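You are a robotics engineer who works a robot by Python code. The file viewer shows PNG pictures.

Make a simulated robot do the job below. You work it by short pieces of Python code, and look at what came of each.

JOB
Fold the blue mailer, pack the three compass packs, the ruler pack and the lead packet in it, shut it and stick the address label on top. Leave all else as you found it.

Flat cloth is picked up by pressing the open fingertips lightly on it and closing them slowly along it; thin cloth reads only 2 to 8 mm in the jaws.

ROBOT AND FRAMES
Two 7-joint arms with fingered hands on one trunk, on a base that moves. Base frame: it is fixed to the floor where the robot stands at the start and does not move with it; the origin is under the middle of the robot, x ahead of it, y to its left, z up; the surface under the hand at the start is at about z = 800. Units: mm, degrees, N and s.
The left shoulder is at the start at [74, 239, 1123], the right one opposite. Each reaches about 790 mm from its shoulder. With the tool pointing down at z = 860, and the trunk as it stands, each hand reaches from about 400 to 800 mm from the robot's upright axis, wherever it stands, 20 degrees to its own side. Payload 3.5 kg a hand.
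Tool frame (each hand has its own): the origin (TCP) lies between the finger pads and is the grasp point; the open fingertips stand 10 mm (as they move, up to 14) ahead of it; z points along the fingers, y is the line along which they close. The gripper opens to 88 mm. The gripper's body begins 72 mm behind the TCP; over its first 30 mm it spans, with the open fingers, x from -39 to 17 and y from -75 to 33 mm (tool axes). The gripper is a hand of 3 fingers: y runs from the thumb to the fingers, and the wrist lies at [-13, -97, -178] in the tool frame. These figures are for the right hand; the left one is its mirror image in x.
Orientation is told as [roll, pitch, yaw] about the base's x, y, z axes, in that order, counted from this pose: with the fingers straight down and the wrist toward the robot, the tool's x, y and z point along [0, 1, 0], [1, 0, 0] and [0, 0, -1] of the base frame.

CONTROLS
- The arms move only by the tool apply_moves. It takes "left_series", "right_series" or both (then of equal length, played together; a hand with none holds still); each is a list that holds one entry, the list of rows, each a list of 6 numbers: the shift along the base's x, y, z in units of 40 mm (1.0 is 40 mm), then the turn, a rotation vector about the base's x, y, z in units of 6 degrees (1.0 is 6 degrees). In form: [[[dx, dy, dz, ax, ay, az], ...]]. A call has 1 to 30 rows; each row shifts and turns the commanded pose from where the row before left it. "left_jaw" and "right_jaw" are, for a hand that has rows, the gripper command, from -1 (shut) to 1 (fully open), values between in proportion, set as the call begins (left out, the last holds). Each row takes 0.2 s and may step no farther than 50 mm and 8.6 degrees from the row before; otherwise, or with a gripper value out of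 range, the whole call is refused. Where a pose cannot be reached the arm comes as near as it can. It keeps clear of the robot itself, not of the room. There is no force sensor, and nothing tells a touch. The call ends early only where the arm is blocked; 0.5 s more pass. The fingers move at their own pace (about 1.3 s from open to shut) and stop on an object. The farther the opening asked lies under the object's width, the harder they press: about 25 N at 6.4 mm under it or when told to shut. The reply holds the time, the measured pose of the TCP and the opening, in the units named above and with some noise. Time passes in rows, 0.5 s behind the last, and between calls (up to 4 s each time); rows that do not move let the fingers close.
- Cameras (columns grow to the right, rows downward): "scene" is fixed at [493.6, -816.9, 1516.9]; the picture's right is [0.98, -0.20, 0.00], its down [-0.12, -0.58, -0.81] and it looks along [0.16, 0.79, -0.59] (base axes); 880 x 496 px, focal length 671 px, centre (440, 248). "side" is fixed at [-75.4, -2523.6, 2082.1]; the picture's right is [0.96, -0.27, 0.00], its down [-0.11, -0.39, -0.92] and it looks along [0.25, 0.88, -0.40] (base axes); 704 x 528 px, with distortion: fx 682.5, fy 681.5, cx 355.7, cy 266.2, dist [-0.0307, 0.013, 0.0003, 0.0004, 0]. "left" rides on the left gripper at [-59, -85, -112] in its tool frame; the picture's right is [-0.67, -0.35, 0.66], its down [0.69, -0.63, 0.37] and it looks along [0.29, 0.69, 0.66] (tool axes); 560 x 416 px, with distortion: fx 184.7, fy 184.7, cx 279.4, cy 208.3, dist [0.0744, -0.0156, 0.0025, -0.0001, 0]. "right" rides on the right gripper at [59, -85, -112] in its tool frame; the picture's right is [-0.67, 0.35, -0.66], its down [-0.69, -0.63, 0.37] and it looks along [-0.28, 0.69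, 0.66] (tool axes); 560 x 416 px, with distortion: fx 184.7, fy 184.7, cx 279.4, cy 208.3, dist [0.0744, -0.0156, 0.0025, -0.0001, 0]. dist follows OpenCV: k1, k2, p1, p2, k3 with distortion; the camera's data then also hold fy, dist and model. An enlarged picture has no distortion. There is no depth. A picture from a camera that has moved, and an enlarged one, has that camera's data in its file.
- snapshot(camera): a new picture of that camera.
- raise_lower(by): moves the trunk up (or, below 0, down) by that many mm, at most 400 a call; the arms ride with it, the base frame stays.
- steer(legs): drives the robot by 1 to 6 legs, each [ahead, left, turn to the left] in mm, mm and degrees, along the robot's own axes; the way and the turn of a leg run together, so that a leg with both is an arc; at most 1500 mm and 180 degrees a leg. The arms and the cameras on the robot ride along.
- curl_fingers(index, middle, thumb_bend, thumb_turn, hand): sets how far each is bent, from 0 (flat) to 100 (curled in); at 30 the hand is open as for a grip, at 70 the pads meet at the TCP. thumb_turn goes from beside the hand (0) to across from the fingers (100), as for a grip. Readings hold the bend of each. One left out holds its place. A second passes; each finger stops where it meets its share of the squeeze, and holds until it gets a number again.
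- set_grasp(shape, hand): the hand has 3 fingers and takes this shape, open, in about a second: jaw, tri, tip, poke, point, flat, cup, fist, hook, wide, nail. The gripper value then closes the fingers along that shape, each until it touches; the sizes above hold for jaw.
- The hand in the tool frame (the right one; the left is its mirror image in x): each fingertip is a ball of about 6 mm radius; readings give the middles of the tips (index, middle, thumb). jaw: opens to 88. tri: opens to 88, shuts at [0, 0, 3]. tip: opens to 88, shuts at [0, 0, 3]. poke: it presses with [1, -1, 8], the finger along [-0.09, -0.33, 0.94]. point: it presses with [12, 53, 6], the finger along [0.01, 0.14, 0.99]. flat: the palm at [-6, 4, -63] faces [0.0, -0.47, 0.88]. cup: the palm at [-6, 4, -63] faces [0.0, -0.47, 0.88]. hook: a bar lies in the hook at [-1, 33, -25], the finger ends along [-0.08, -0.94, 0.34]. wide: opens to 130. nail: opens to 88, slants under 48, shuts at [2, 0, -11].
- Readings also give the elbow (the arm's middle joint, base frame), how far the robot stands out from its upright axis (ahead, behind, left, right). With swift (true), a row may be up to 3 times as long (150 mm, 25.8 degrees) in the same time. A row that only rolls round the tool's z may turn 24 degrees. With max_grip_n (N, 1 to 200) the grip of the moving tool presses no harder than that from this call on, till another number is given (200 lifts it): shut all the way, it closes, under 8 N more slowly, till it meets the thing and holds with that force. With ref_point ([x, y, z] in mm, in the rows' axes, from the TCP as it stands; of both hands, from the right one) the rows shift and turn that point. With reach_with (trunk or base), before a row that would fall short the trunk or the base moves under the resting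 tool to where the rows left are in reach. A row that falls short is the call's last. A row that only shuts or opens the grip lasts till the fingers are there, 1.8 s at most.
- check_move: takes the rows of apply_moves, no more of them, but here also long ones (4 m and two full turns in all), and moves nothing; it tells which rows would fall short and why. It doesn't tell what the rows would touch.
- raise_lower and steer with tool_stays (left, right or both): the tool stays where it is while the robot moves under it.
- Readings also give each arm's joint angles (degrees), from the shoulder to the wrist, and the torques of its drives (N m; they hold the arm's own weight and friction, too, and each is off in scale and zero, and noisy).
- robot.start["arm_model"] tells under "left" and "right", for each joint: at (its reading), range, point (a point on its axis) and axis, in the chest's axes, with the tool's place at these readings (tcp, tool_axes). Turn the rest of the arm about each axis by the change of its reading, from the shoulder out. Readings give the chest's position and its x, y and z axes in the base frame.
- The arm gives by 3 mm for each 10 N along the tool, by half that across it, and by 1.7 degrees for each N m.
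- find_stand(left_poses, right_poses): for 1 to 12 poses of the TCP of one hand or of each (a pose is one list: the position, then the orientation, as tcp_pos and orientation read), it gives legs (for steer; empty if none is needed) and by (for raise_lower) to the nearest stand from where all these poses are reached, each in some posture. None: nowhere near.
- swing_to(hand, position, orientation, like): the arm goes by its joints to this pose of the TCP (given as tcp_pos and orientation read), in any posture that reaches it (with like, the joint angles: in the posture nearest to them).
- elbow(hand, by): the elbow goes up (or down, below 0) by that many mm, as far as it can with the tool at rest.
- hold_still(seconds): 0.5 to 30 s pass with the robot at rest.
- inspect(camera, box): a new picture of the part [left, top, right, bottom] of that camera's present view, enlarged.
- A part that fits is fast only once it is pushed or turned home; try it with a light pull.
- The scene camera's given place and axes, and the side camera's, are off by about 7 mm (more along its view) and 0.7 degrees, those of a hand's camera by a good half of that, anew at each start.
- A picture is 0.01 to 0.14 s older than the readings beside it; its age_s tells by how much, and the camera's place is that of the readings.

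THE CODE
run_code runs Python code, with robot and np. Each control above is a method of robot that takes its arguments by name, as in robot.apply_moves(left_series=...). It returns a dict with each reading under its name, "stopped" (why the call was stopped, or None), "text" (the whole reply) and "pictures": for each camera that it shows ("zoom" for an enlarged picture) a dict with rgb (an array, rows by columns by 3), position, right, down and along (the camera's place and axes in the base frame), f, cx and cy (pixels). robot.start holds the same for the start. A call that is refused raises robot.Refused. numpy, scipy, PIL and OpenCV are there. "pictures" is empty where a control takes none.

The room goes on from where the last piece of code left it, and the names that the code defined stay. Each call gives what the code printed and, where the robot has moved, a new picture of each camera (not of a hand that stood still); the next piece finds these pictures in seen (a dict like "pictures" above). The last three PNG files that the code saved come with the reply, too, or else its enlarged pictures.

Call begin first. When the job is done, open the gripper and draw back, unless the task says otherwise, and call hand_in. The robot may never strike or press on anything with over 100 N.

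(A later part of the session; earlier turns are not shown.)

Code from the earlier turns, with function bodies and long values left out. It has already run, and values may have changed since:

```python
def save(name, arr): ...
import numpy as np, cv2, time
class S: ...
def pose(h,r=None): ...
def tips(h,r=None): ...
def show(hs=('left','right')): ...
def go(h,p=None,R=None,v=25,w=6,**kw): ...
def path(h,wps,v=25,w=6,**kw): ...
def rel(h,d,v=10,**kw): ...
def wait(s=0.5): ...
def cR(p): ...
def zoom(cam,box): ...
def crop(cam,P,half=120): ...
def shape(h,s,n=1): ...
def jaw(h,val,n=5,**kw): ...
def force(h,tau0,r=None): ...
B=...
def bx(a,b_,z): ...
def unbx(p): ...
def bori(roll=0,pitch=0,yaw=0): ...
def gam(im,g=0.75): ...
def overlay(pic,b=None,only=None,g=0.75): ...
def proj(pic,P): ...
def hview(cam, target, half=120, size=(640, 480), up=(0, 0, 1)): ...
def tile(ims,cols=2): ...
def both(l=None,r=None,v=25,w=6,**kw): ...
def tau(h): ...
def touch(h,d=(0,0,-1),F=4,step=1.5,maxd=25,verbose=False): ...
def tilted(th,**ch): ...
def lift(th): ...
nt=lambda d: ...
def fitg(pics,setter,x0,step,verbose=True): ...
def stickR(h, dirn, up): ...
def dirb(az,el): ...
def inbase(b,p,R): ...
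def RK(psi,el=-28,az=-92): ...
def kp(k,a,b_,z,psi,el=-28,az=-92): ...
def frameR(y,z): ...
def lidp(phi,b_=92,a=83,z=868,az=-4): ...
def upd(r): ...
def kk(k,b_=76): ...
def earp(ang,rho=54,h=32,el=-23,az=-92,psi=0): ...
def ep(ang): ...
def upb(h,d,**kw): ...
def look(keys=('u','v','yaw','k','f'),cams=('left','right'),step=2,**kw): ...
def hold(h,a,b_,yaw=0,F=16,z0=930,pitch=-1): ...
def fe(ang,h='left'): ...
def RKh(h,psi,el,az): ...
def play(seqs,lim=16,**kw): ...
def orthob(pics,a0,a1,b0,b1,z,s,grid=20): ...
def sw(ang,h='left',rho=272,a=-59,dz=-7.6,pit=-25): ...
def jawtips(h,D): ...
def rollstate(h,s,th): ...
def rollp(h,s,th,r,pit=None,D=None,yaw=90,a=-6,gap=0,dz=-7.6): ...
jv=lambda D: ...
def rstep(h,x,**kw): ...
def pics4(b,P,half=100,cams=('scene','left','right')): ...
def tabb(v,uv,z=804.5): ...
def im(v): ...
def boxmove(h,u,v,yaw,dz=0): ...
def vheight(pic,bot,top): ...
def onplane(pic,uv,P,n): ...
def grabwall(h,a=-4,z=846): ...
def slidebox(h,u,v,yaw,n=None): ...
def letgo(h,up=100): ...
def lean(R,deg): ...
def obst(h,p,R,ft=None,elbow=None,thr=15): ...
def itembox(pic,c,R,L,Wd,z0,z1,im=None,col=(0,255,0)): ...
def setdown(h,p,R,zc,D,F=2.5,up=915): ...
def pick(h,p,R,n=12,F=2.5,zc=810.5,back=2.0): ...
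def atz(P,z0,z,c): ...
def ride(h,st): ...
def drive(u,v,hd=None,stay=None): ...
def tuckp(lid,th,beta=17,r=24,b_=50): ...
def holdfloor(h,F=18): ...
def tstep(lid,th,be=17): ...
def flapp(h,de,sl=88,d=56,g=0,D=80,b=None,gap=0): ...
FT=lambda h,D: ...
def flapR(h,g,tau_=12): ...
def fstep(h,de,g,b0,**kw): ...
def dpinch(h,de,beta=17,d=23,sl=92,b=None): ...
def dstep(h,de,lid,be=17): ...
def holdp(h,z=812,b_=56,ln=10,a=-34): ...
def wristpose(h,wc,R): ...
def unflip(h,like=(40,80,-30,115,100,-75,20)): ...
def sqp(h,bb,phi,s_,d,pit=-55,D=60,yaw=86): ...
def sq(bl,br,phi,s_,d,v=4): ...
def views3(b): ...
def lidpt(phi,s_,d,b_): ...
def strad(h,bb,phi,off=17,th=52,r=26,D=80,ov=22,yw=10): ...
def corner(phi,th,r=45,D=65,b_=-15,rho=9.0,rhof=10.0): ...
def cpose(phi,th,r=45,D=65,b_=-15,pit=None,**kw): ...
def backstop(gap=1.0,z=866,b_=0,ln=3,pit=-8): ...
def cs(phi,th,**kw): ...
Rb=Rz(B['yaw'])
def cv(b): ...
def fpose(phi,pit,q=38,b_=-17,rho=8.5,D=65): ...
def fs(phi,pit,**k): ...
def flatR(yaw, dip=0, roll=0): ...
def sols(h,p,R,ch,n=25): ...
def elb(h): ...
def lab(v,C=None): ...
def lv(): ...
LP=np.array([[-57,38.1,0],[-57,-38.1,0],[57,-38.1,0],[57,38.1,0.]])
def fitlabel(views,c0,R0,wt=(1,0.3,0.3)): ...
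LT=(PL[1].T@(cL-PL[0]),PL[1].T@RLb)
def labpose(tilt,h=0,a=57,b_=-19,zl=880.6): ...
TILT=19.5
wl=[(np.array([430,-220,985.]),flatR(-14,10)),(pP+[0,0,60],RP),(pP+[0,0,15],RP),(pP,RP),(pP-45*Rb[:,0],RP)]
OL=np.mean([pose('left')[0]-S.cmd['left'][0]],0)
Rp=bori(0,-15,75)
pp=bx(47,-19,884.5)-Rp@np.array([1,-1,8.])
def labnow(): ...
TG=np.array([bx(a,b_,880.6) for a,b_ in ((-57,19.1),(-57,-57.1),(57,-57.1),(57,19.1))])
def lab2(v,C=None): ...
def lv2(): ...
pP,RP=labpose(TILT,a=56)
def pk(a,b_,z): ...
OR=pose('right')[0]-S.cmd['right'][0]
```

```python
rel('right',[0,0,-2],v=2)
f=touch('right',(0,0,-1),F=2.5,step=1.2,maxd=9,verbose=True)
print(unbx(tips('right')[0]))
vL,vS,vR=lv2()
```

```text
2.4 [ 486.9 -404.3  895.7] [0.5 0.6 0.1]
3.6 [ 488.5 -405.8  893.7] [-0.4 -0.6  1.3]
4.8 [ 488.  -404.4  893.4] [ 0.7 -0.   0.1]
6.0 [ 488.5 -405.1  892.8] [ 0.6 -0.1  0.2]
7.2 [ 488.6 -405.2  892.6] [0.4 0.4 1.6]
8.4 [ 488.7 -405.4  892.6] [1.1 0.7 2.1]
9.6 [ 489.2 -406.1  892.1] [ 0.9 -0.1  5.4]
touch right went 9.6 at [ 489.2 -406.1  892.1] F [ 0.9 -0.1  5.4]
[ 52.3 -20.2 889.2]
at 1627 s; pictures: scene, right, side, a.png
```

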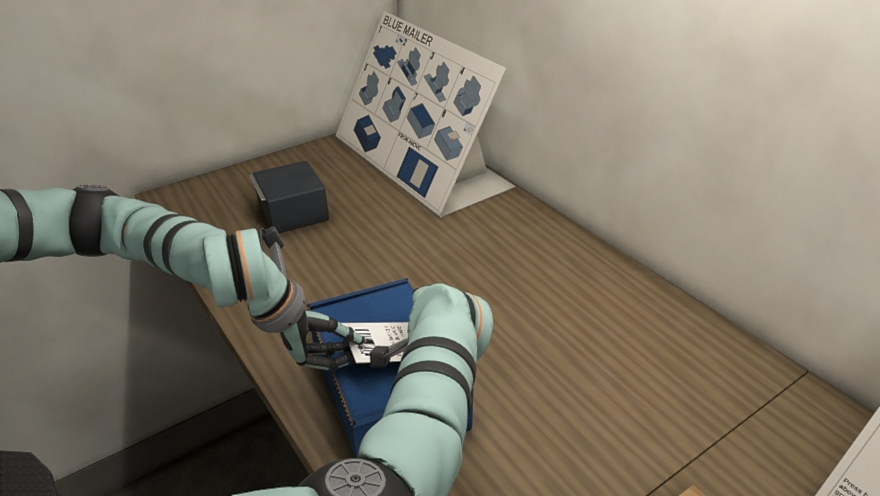

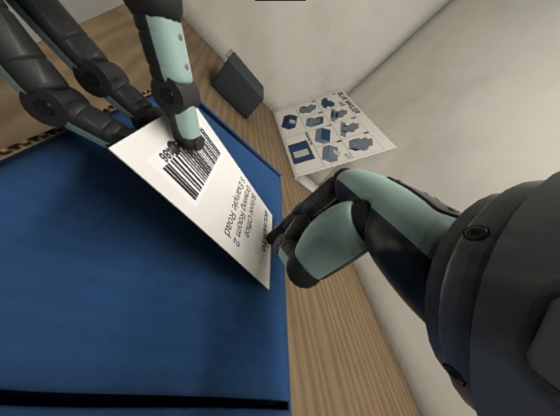

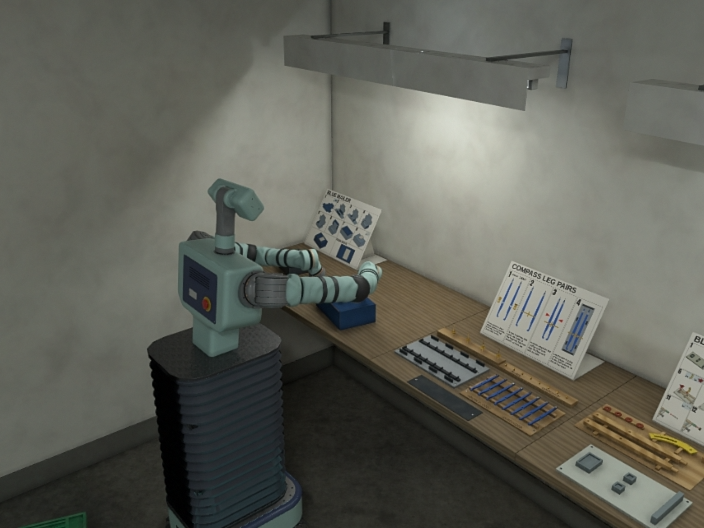

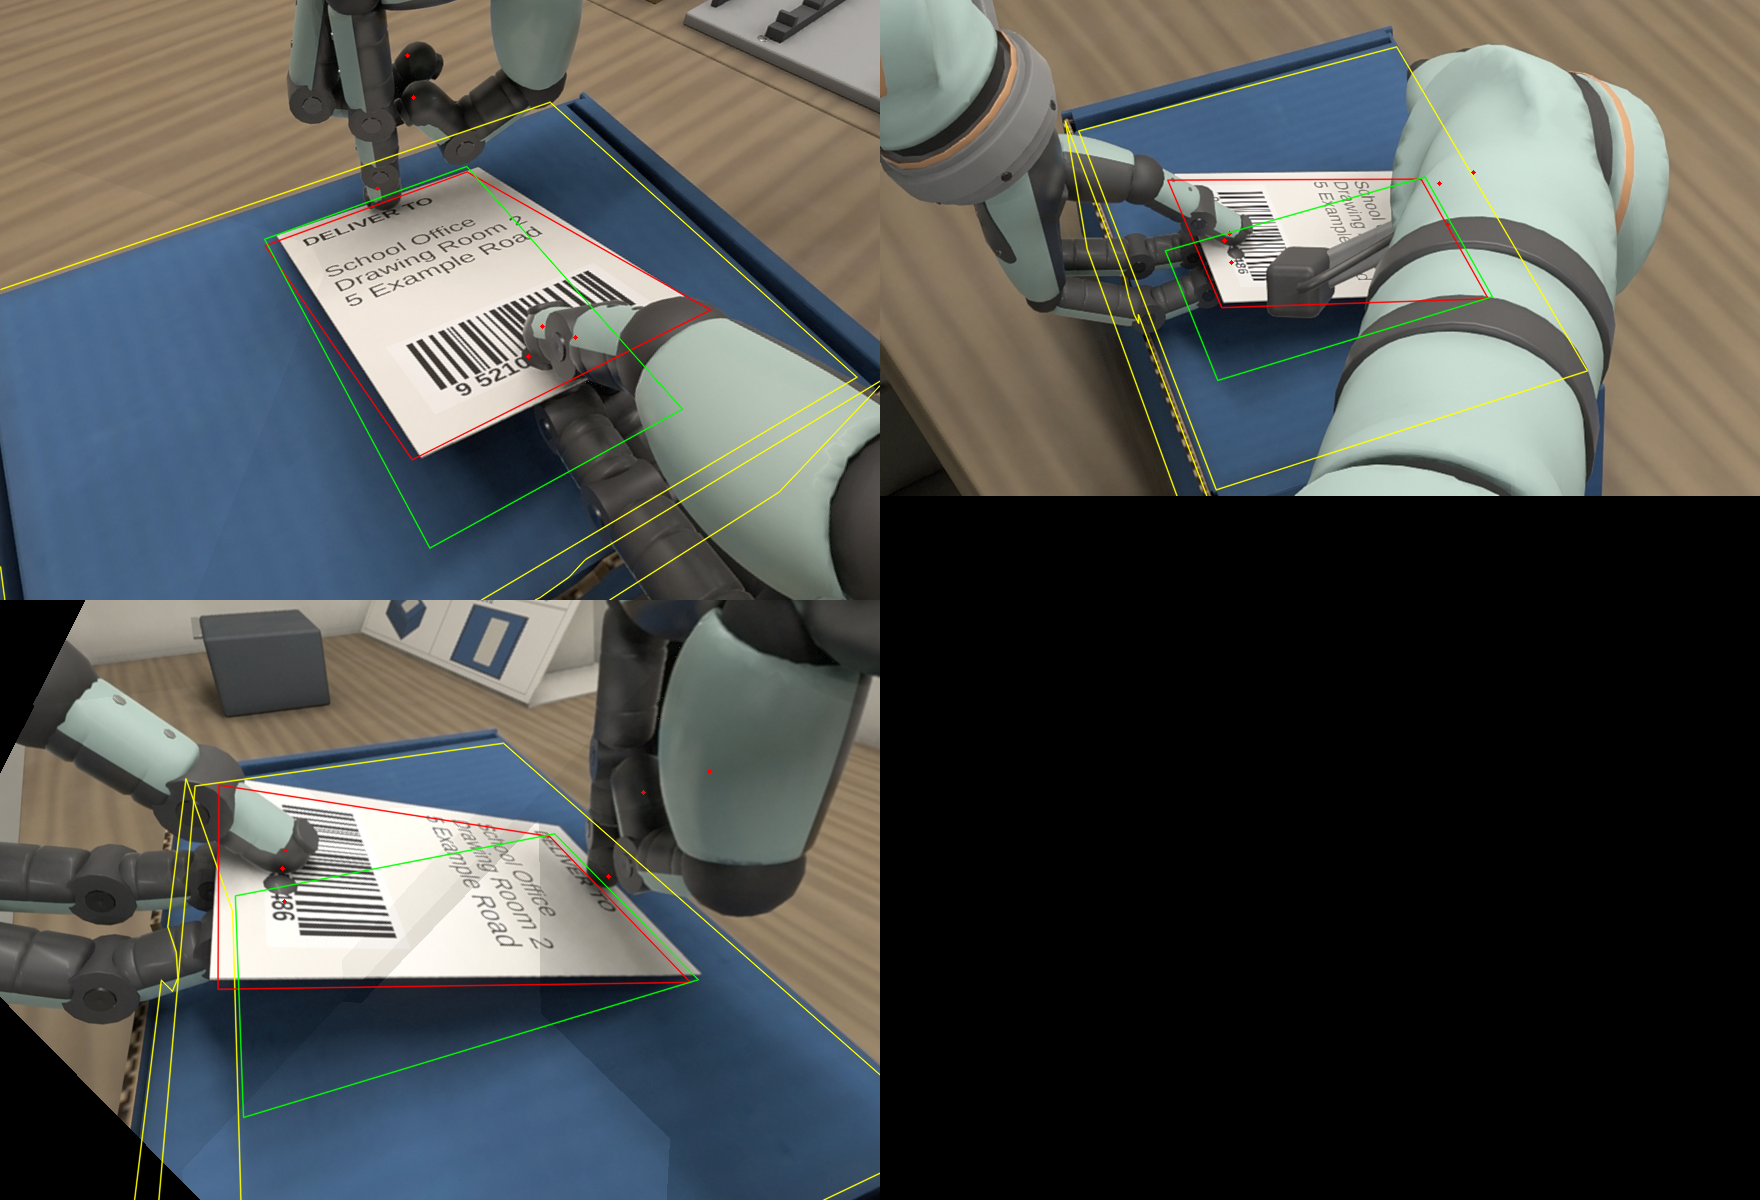

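```python
tr=tau('right')
go('left',S.cmd['left'][0]+[0,0,2],None,v=1,left_jaw=jv(24))
jaw('left',jv(24),n=4)
print(unbx(tips('left')).round(1),force('right',tr))
vR1=hview('right',bx(0,-15,890),85,size=(880,600))
rel('left',Rb@np.array([-9,0,-1]),v=2)
vR2=hview('right',bx(0,-15,890),85,size=(880,600))
save('a.png',tile([gam(vR1['rgb']),gam(vR2['rgb'])]))
print(unbx(tips('left')).round(1),force('right',tr))
```

```text
[[-44.7 -16.1 903.4]
 [-44.8 -30.2 903.4]
 [-34.8 -19.8 925.7]] [-0.  -0.3 -1.8]
[[-53.9 -18.1 901.4]
 [-54.  -32.2 901.4]
 [-44.  -21.8 923.7]] [ 0.5  0.2 -2.4]
at 1631 s; pictures: scene, left, side, a.png
```

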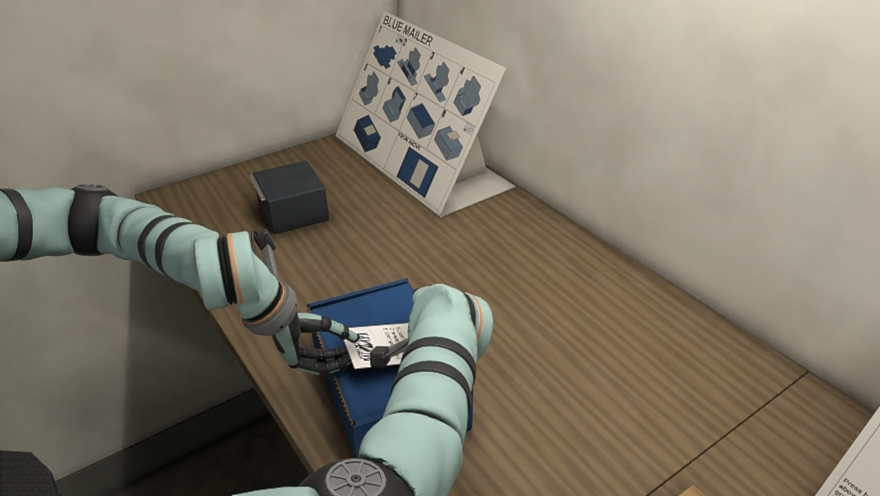

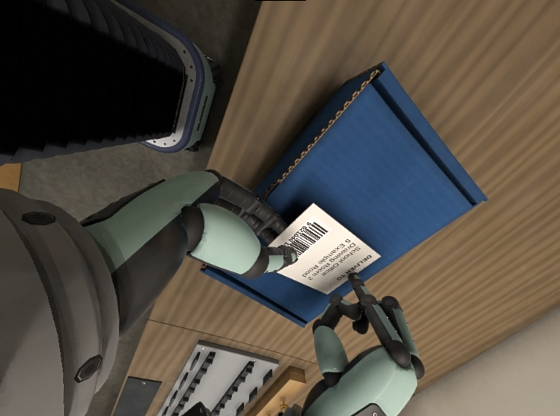

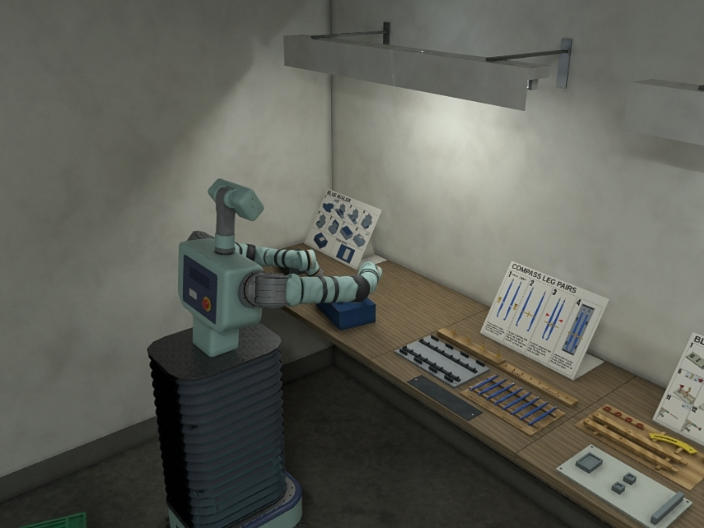

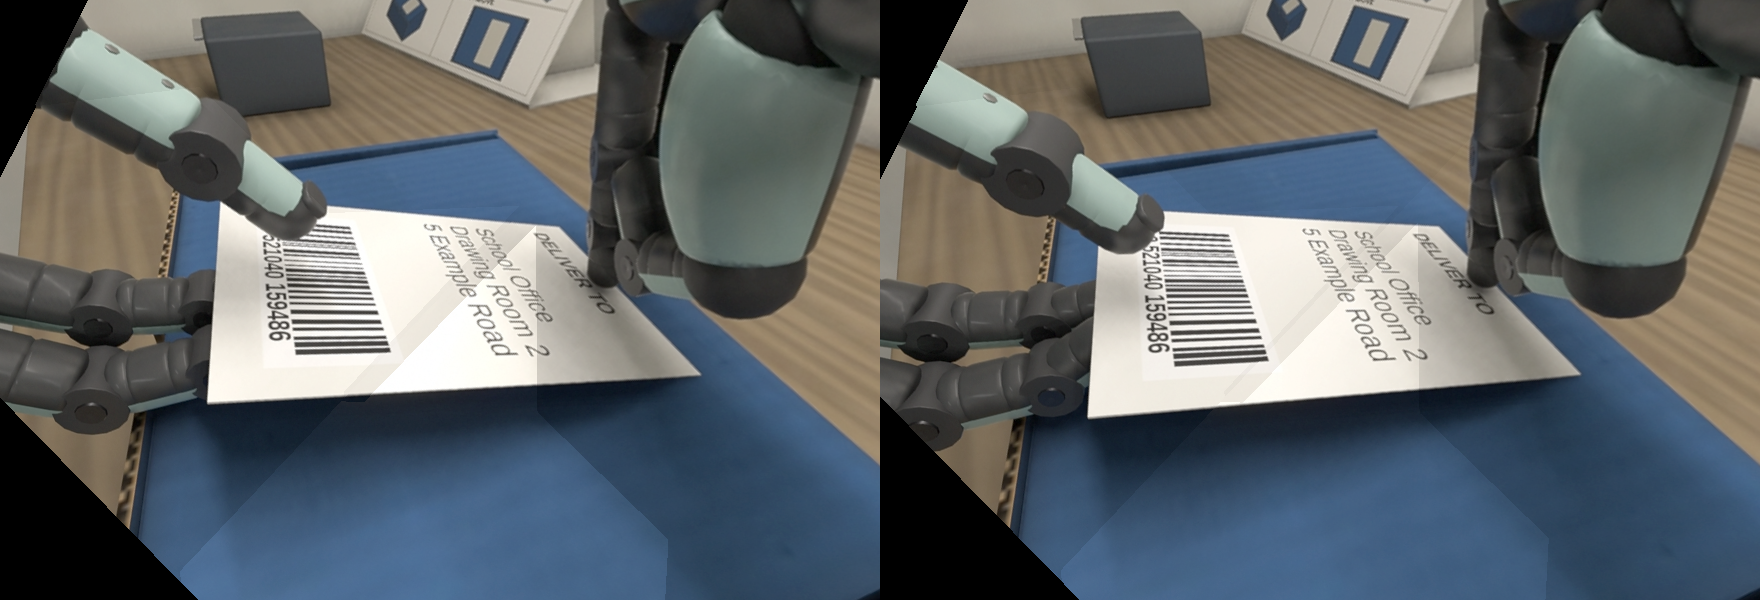

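```python
both((S.cmd['left'][0]+Rb@np.array([-4,0,-4]),None),(S.cmd['right'][0]+[0,0,-0.8],None),v=1)
both((S.cmd['left'][0]+Rb@np.array([-8,0,-1]),None),(S.cmd['right'][0]+[0,0,-0.7],None),v=1)
rel('left',Rb@np.array([-22,0,4]),v=5)
print(unbx(tips('left')).round(1),force('right',tr),unbx(tips('right')[0]))
def lv3():
    c=bx(0,-15,885); vL=hview('left',c,80,size=(880,600)); vS=crop('scene',c,100); vR=hview('right',c,85,size=(880,600))
    save('a.png',tile([lab2(v,TG) for v in (vL,vS,vR)])); return vL,vS,vR
vL,vS,vR=lv3()
```

```text
[[-87.1 -17.7 901.5]
 [-87.7 -31.9 902.2]
 [-77.2 -21.4 923.8]] [-1.4 -0.5 -0.8] [ 51.8 -19.  888. ]
at 1636 s; pictures: scene, left, side, a.png
```

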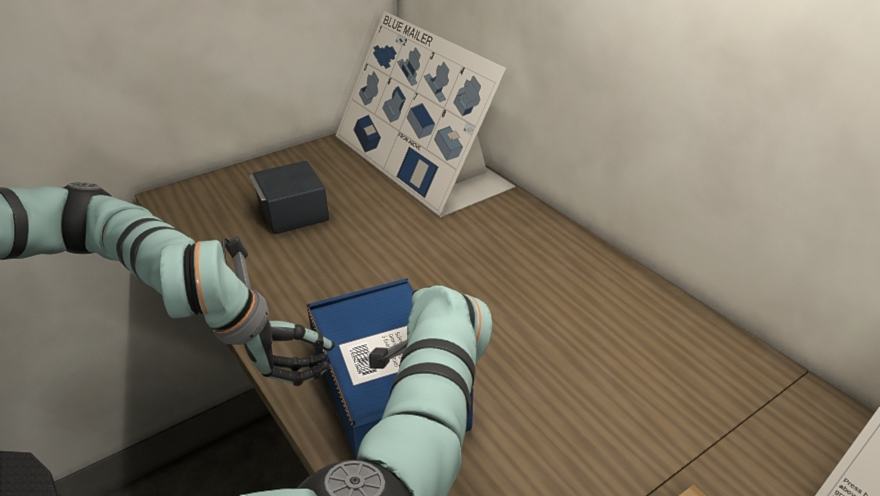

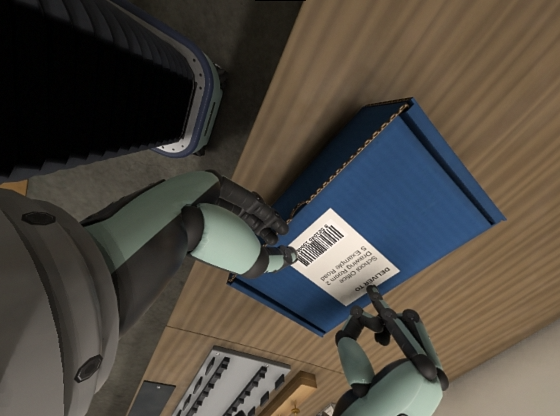

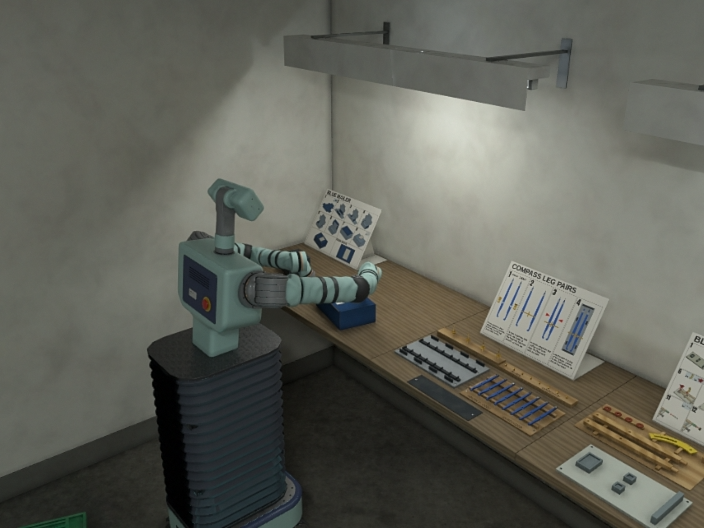

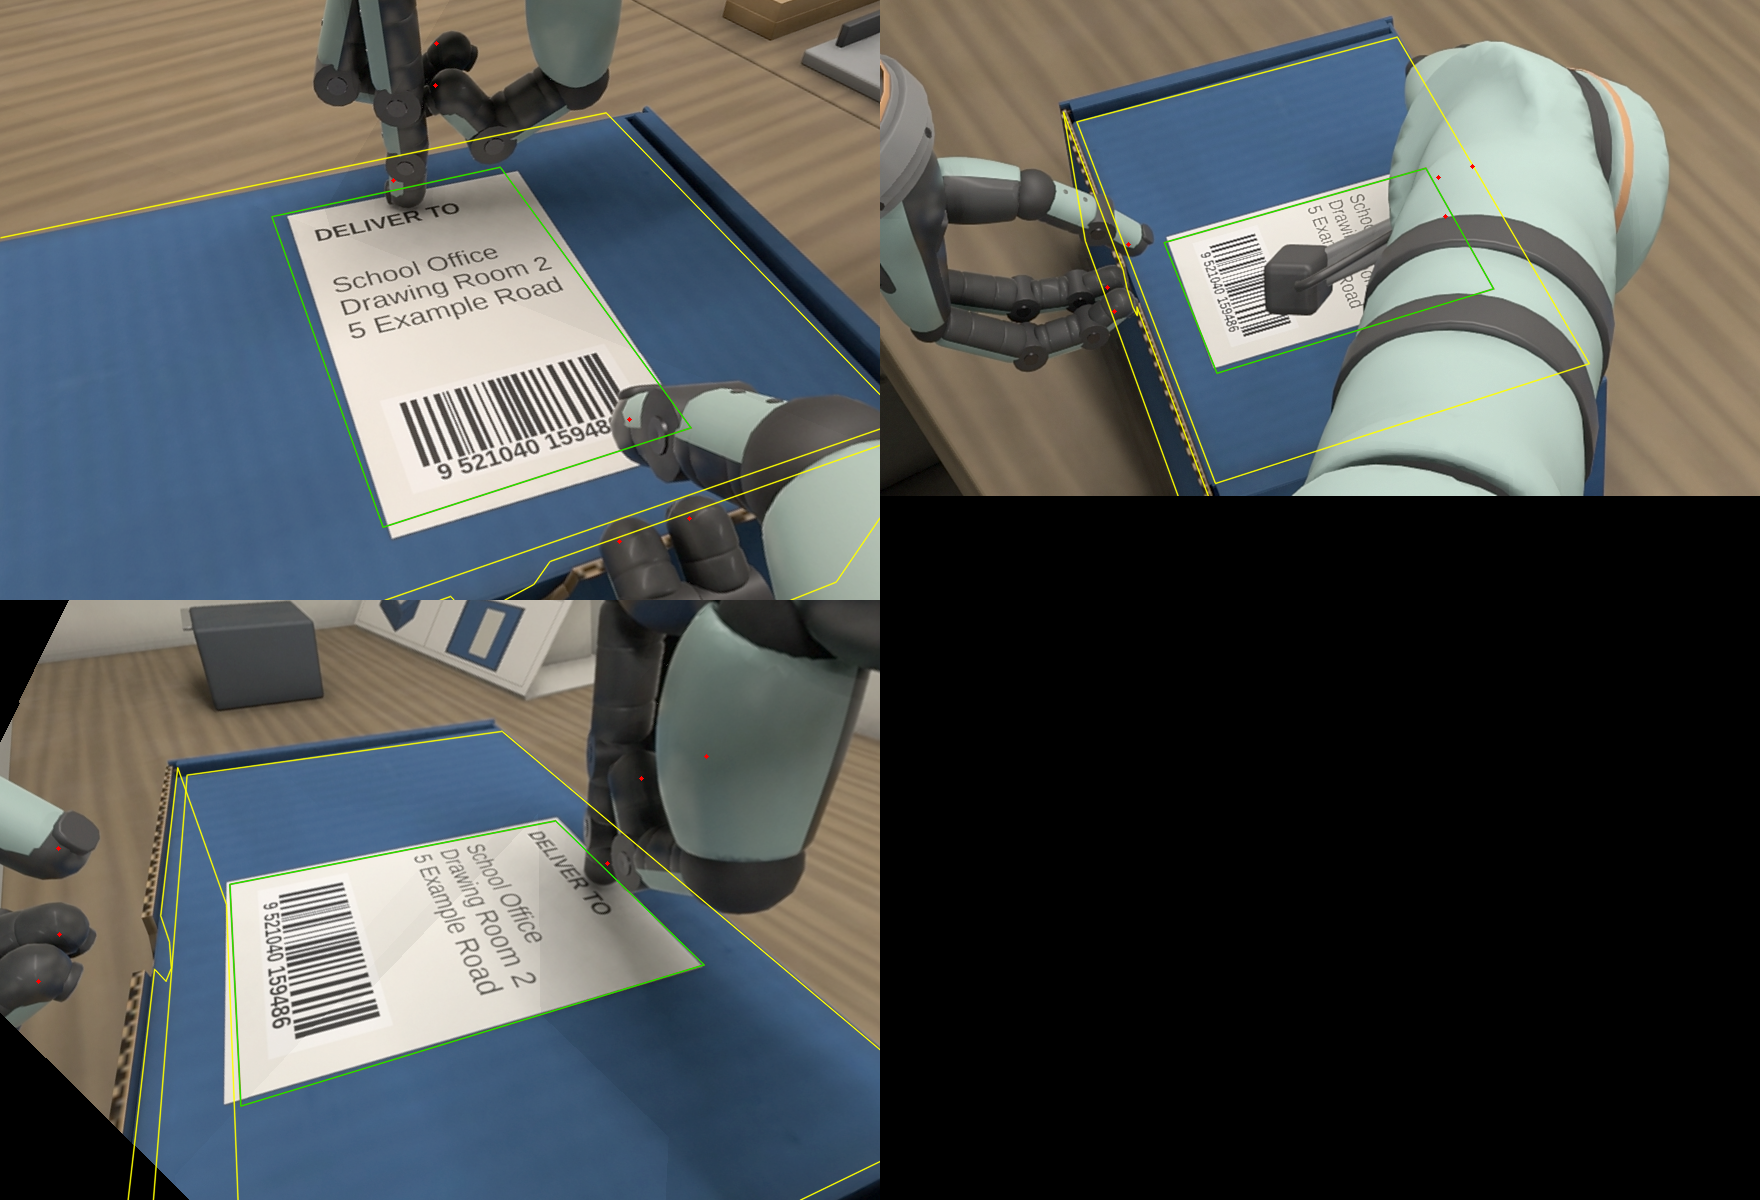

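```python
rel('left',Rb@np.array([-30,25,35]),v=15)
rel('right',[0,0,12],v=5)
def press(a,b_,F=8,hold=1.0,verbose=False):
    go('right',pk(a,b_,892)-OR,Rp,v=15)
    go('right',pk(a,b_,885.5)-OR,Rp,v=4)
    f=touch('right',(0,0,-1),F=F,step=1.5,maxd=17,verbose=verbose)
    wait(hold); print('   tip',unbx(tips('right')[0]).round(1),S.r['right_bend'] if 'right_bend' in S.r else '')
    go('right',pk(a,b_,892)-OR,Rp,v=6)
press(0,-19,F=9,hold=1.5,verbose=True)
vL,vS,vR=lv3()
```

```text
3.0 [ 439.9 -394.4  891.4] [-0.2 -0.3 -0.1]
4.5 [ 439.1 -393.3  889.3] [-0.2 -1.1  0.9]
6.0 [ 439.4 -394.3  888.2] [-0.5 -0.8  0.9]
7.5 [ 439.2 -394.1  887.8] [-0.6 -2.2  4.1]
9.0 [ 438.7 -394.9  888.4] [-0.2 -2.7  8.5]
10.5 [ 438.8 -395.   888.4] [-0.6 -2.  10.3]
touch right went 10.5 at [ 438.8 -395.   888.4] F [-0.6 -2.  10.3]
   tip [  0.3 -18.6 883.8] [71.0, 93.0, 100.0, 100.0]
at 1647 s; pictures: scene, right, left, side, a.png
```

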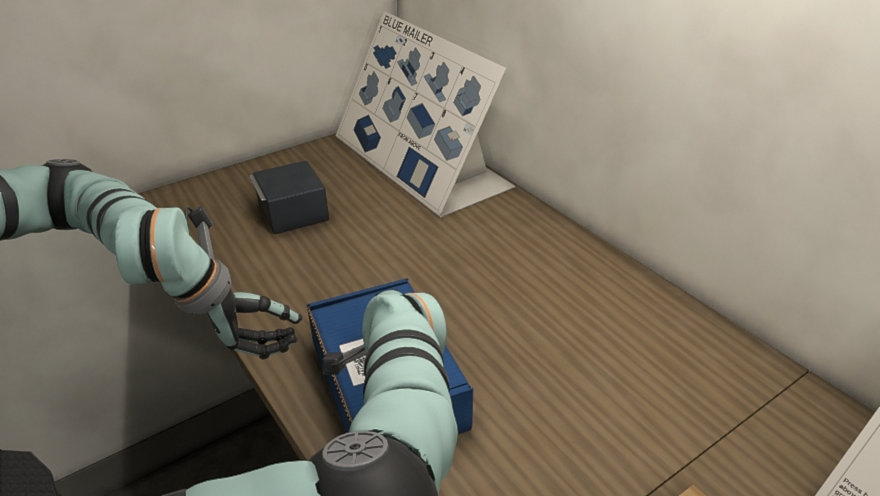

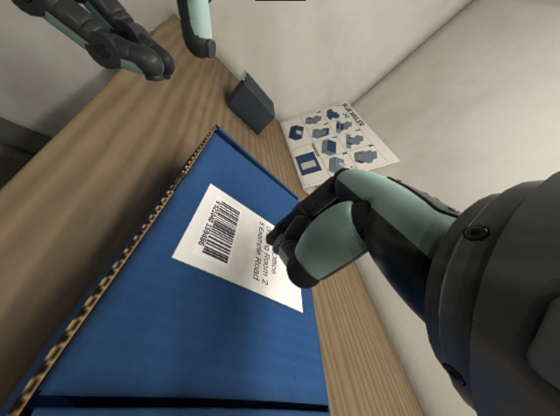

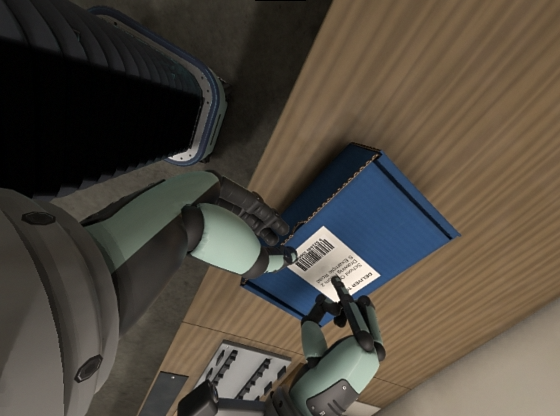

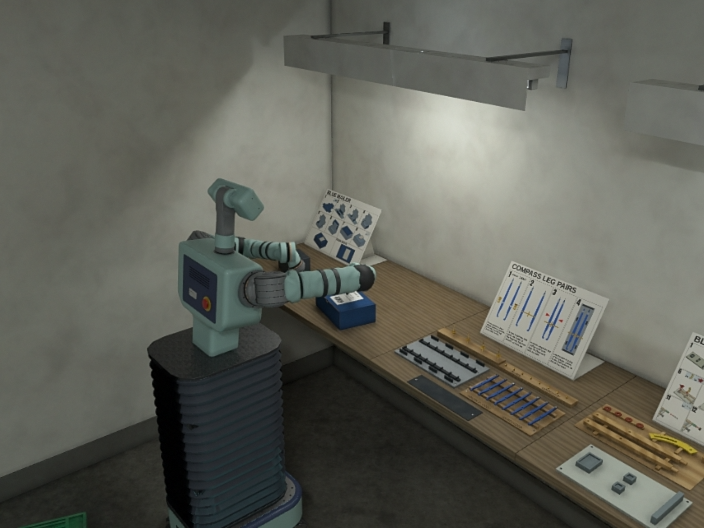

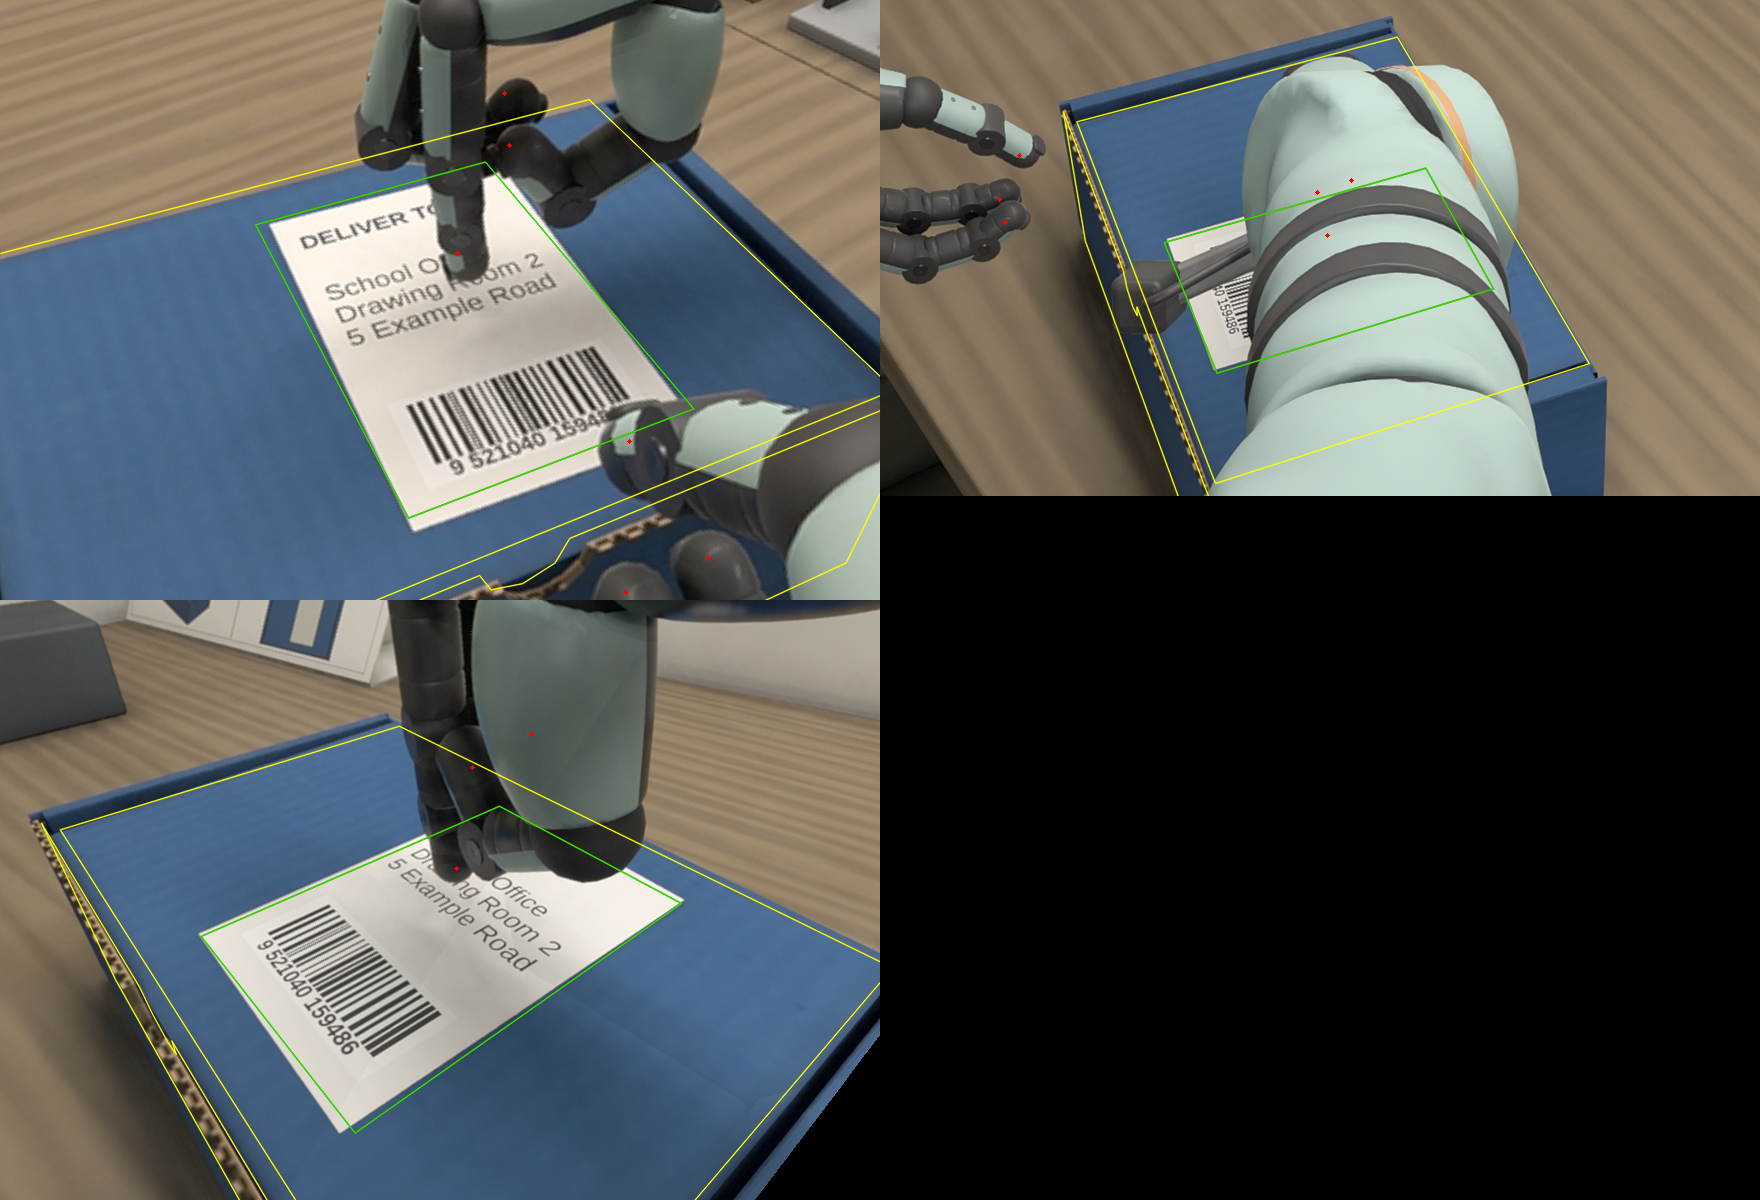

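```python
rel('left',Rb@np.array([10,110,25]),v=20)
for a,b_ in ((45,-45),(45,-19),(45,7),(15,7),(15,-45),(-15,-45),(-15,7),(-45,7),(-45,-19),(-45,-45)):
    press(a,b_,F=7,hold=0.8)
vL,vS,vR=lv3()
```

```text
touch right went 9.0 at [ 477.6 -428.4  889.8] F [0.5 0.9 7.7]
   tip [ 46.8 -44.6 887.1] [72.0, 93.0, 100.0, 100.0]
touch right went 9.0 at [ 483.8 -406.   888.9] F [-1.2 -1.4  7.3]
   tip [ 47.  -19.5 885.3] [70.0, 93.0, 100.0, 100.0]
touch right went 7.5 at [ 490.7 -379.8  889.1] F [-0.1 -0.4  7.6]
   tip [ 47.9   6.9 886.9] [71.0, 93.0, 100.0, 100.0]
touch right went 12.0 at [ 460.8 -371.4  888.1] F [0.5 0.1 9.4]
   tip [ 17.    7.4 885.5] [72.0, 93.0, 100.0, 100.0]
touch right went 10.5 at [ 448.4 -422.8  888.8] F [ 1.2 -0.2  7.9]
   tip [ 15.7 -47.5 886.9] [71.0, 93.0, 100.0, 100.0]
touch right went 10.5 at [ 418.4 -415.7  886.9] F [ 0.8 -1.6  7.6]
   tip [-13.2 -47.3 884.5] [71.0, 93.0, 100.0, 100.0]
touch right went 10.5 at [ 431.2 -364.2  886.7] F [-1.2 -0.6  7.6]
   tip [-13.8   4.9 885.5] [71.0, 93.0, 100.0, 100.0]
touch right went 13.5 at [ 402.1 -356.5  885.8] F [0.8 0.3 7.4]
   tip [-45.    5.1 883.5] [71.0, 93.0, 100.0, 100.0]
touch right went 12.0 at [ 395.8 -383.   886.8] F [-2.4 -0.5  8.4]
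   tip [-44.7 -20.7 884.3] [71.0, 93.0, 100.0, 100.0]
touch right went 13.5 at [ 388.4 -408.4  885.9] F [-0.9 -0.  11. ]
   tip [-45.3 -47.3 884.3] [71.0, 93.0, 100.0, 100.0]
at 1725 s; pictures: scene, right, left, side, a.png
```

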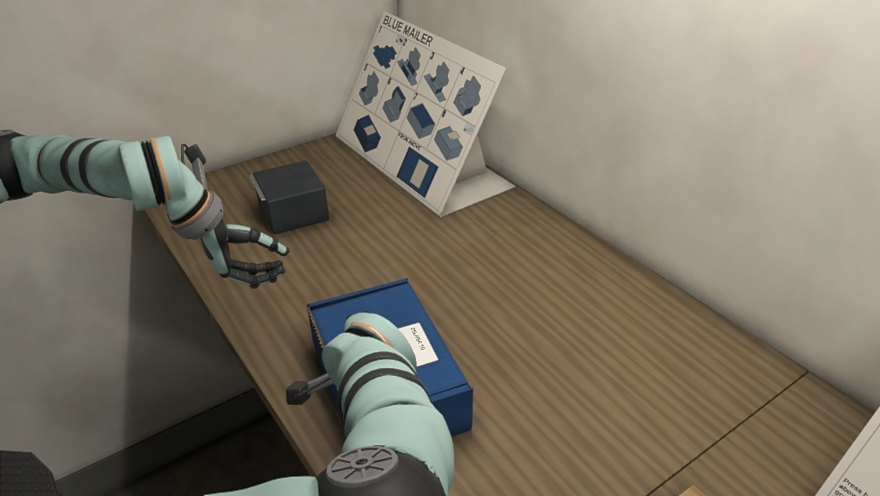

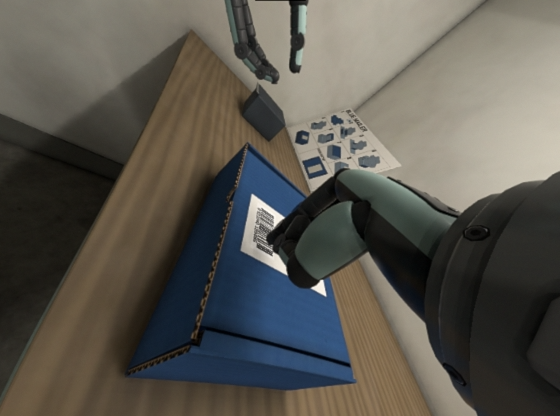

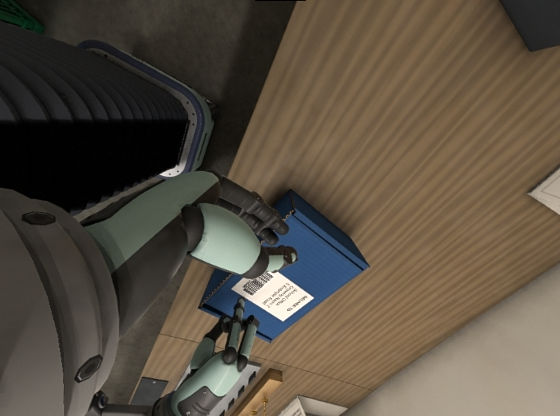

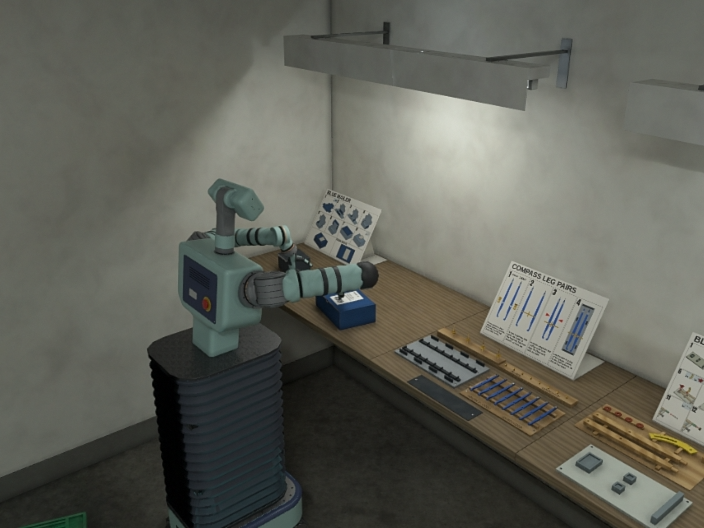

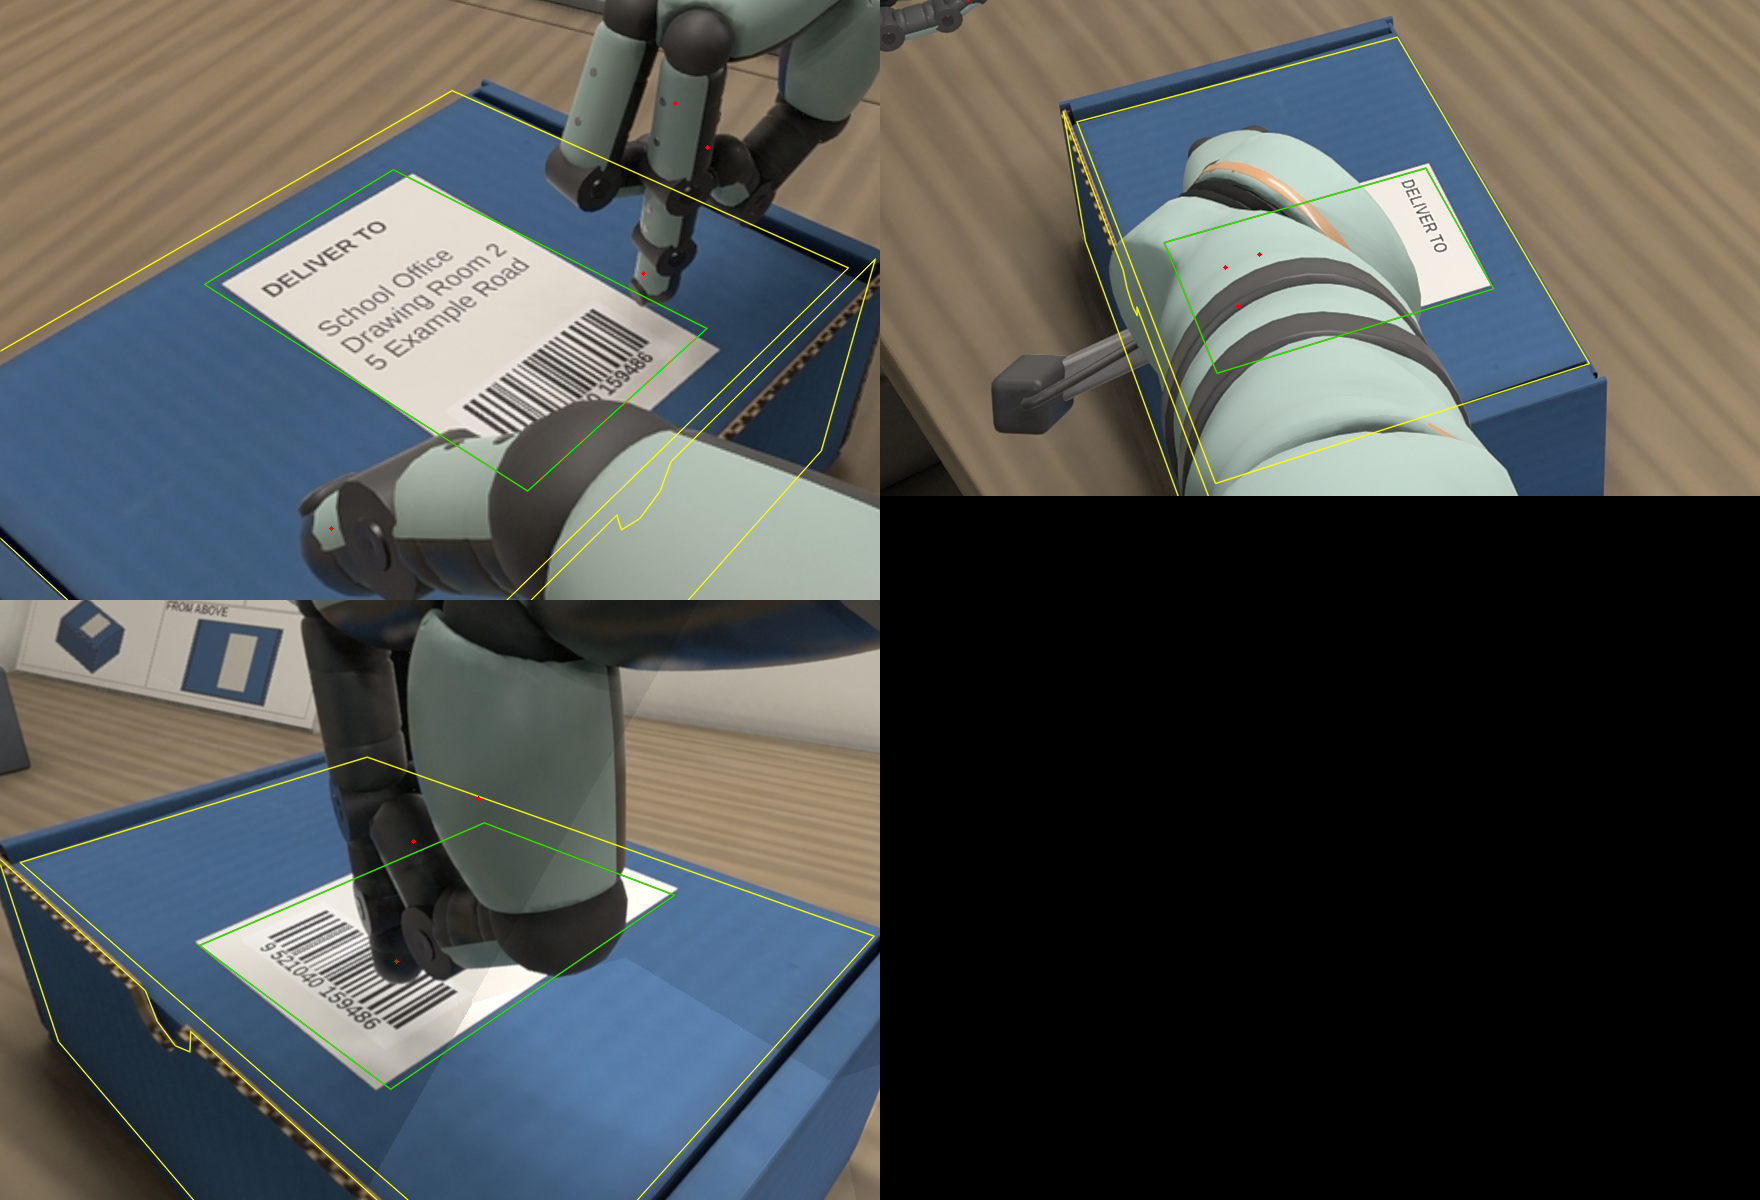

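```python
go('right',pk(10,-25,892)-OR,Rp,v=15); go('right',pk(10,-25,884)-OR,Rp,v=4)
t0=tau('right')
touch('right',(0,0,-1),F=3.5,step=1.2,maxd=14)
A1=zoom('left',[225,255,335,335])
for i in range(4):
    rel('right',Rb@np.array([0,2.5,0]),v=2); print(unbx(tips('right')[0]).round(1),force('right',t0)@Rb)
A2=zoom('left',[225,255,335,335])
rel('right',[0,0,20],v=5)
g=lambda v:cv2.cvtColor(v['rgb'],cv2.COLOR_RGB2GRAY)
save('a.png',tile([A1['rgb'],A2['rgb'],np.dstack([g(A1),g(A2),g(A2)])]))
```

```text
touch right went 6.0 at [ 448.6 -402.   888.5] F [2.  0.9 4. ]
[ 11.2 -25.3 885.4] [-0.2 -1.2  2.7]
[ 11.8 -21.3 887. ] [-1.1 -3.   5.1]
[ 11.  -19.9 885.4] [-1.  -2.5  5. ]
[ 11.4 -17.2 885.5] [-1.8 -2.   4.4]
at 1734 s; pictures: scene, right, side, a.png
```

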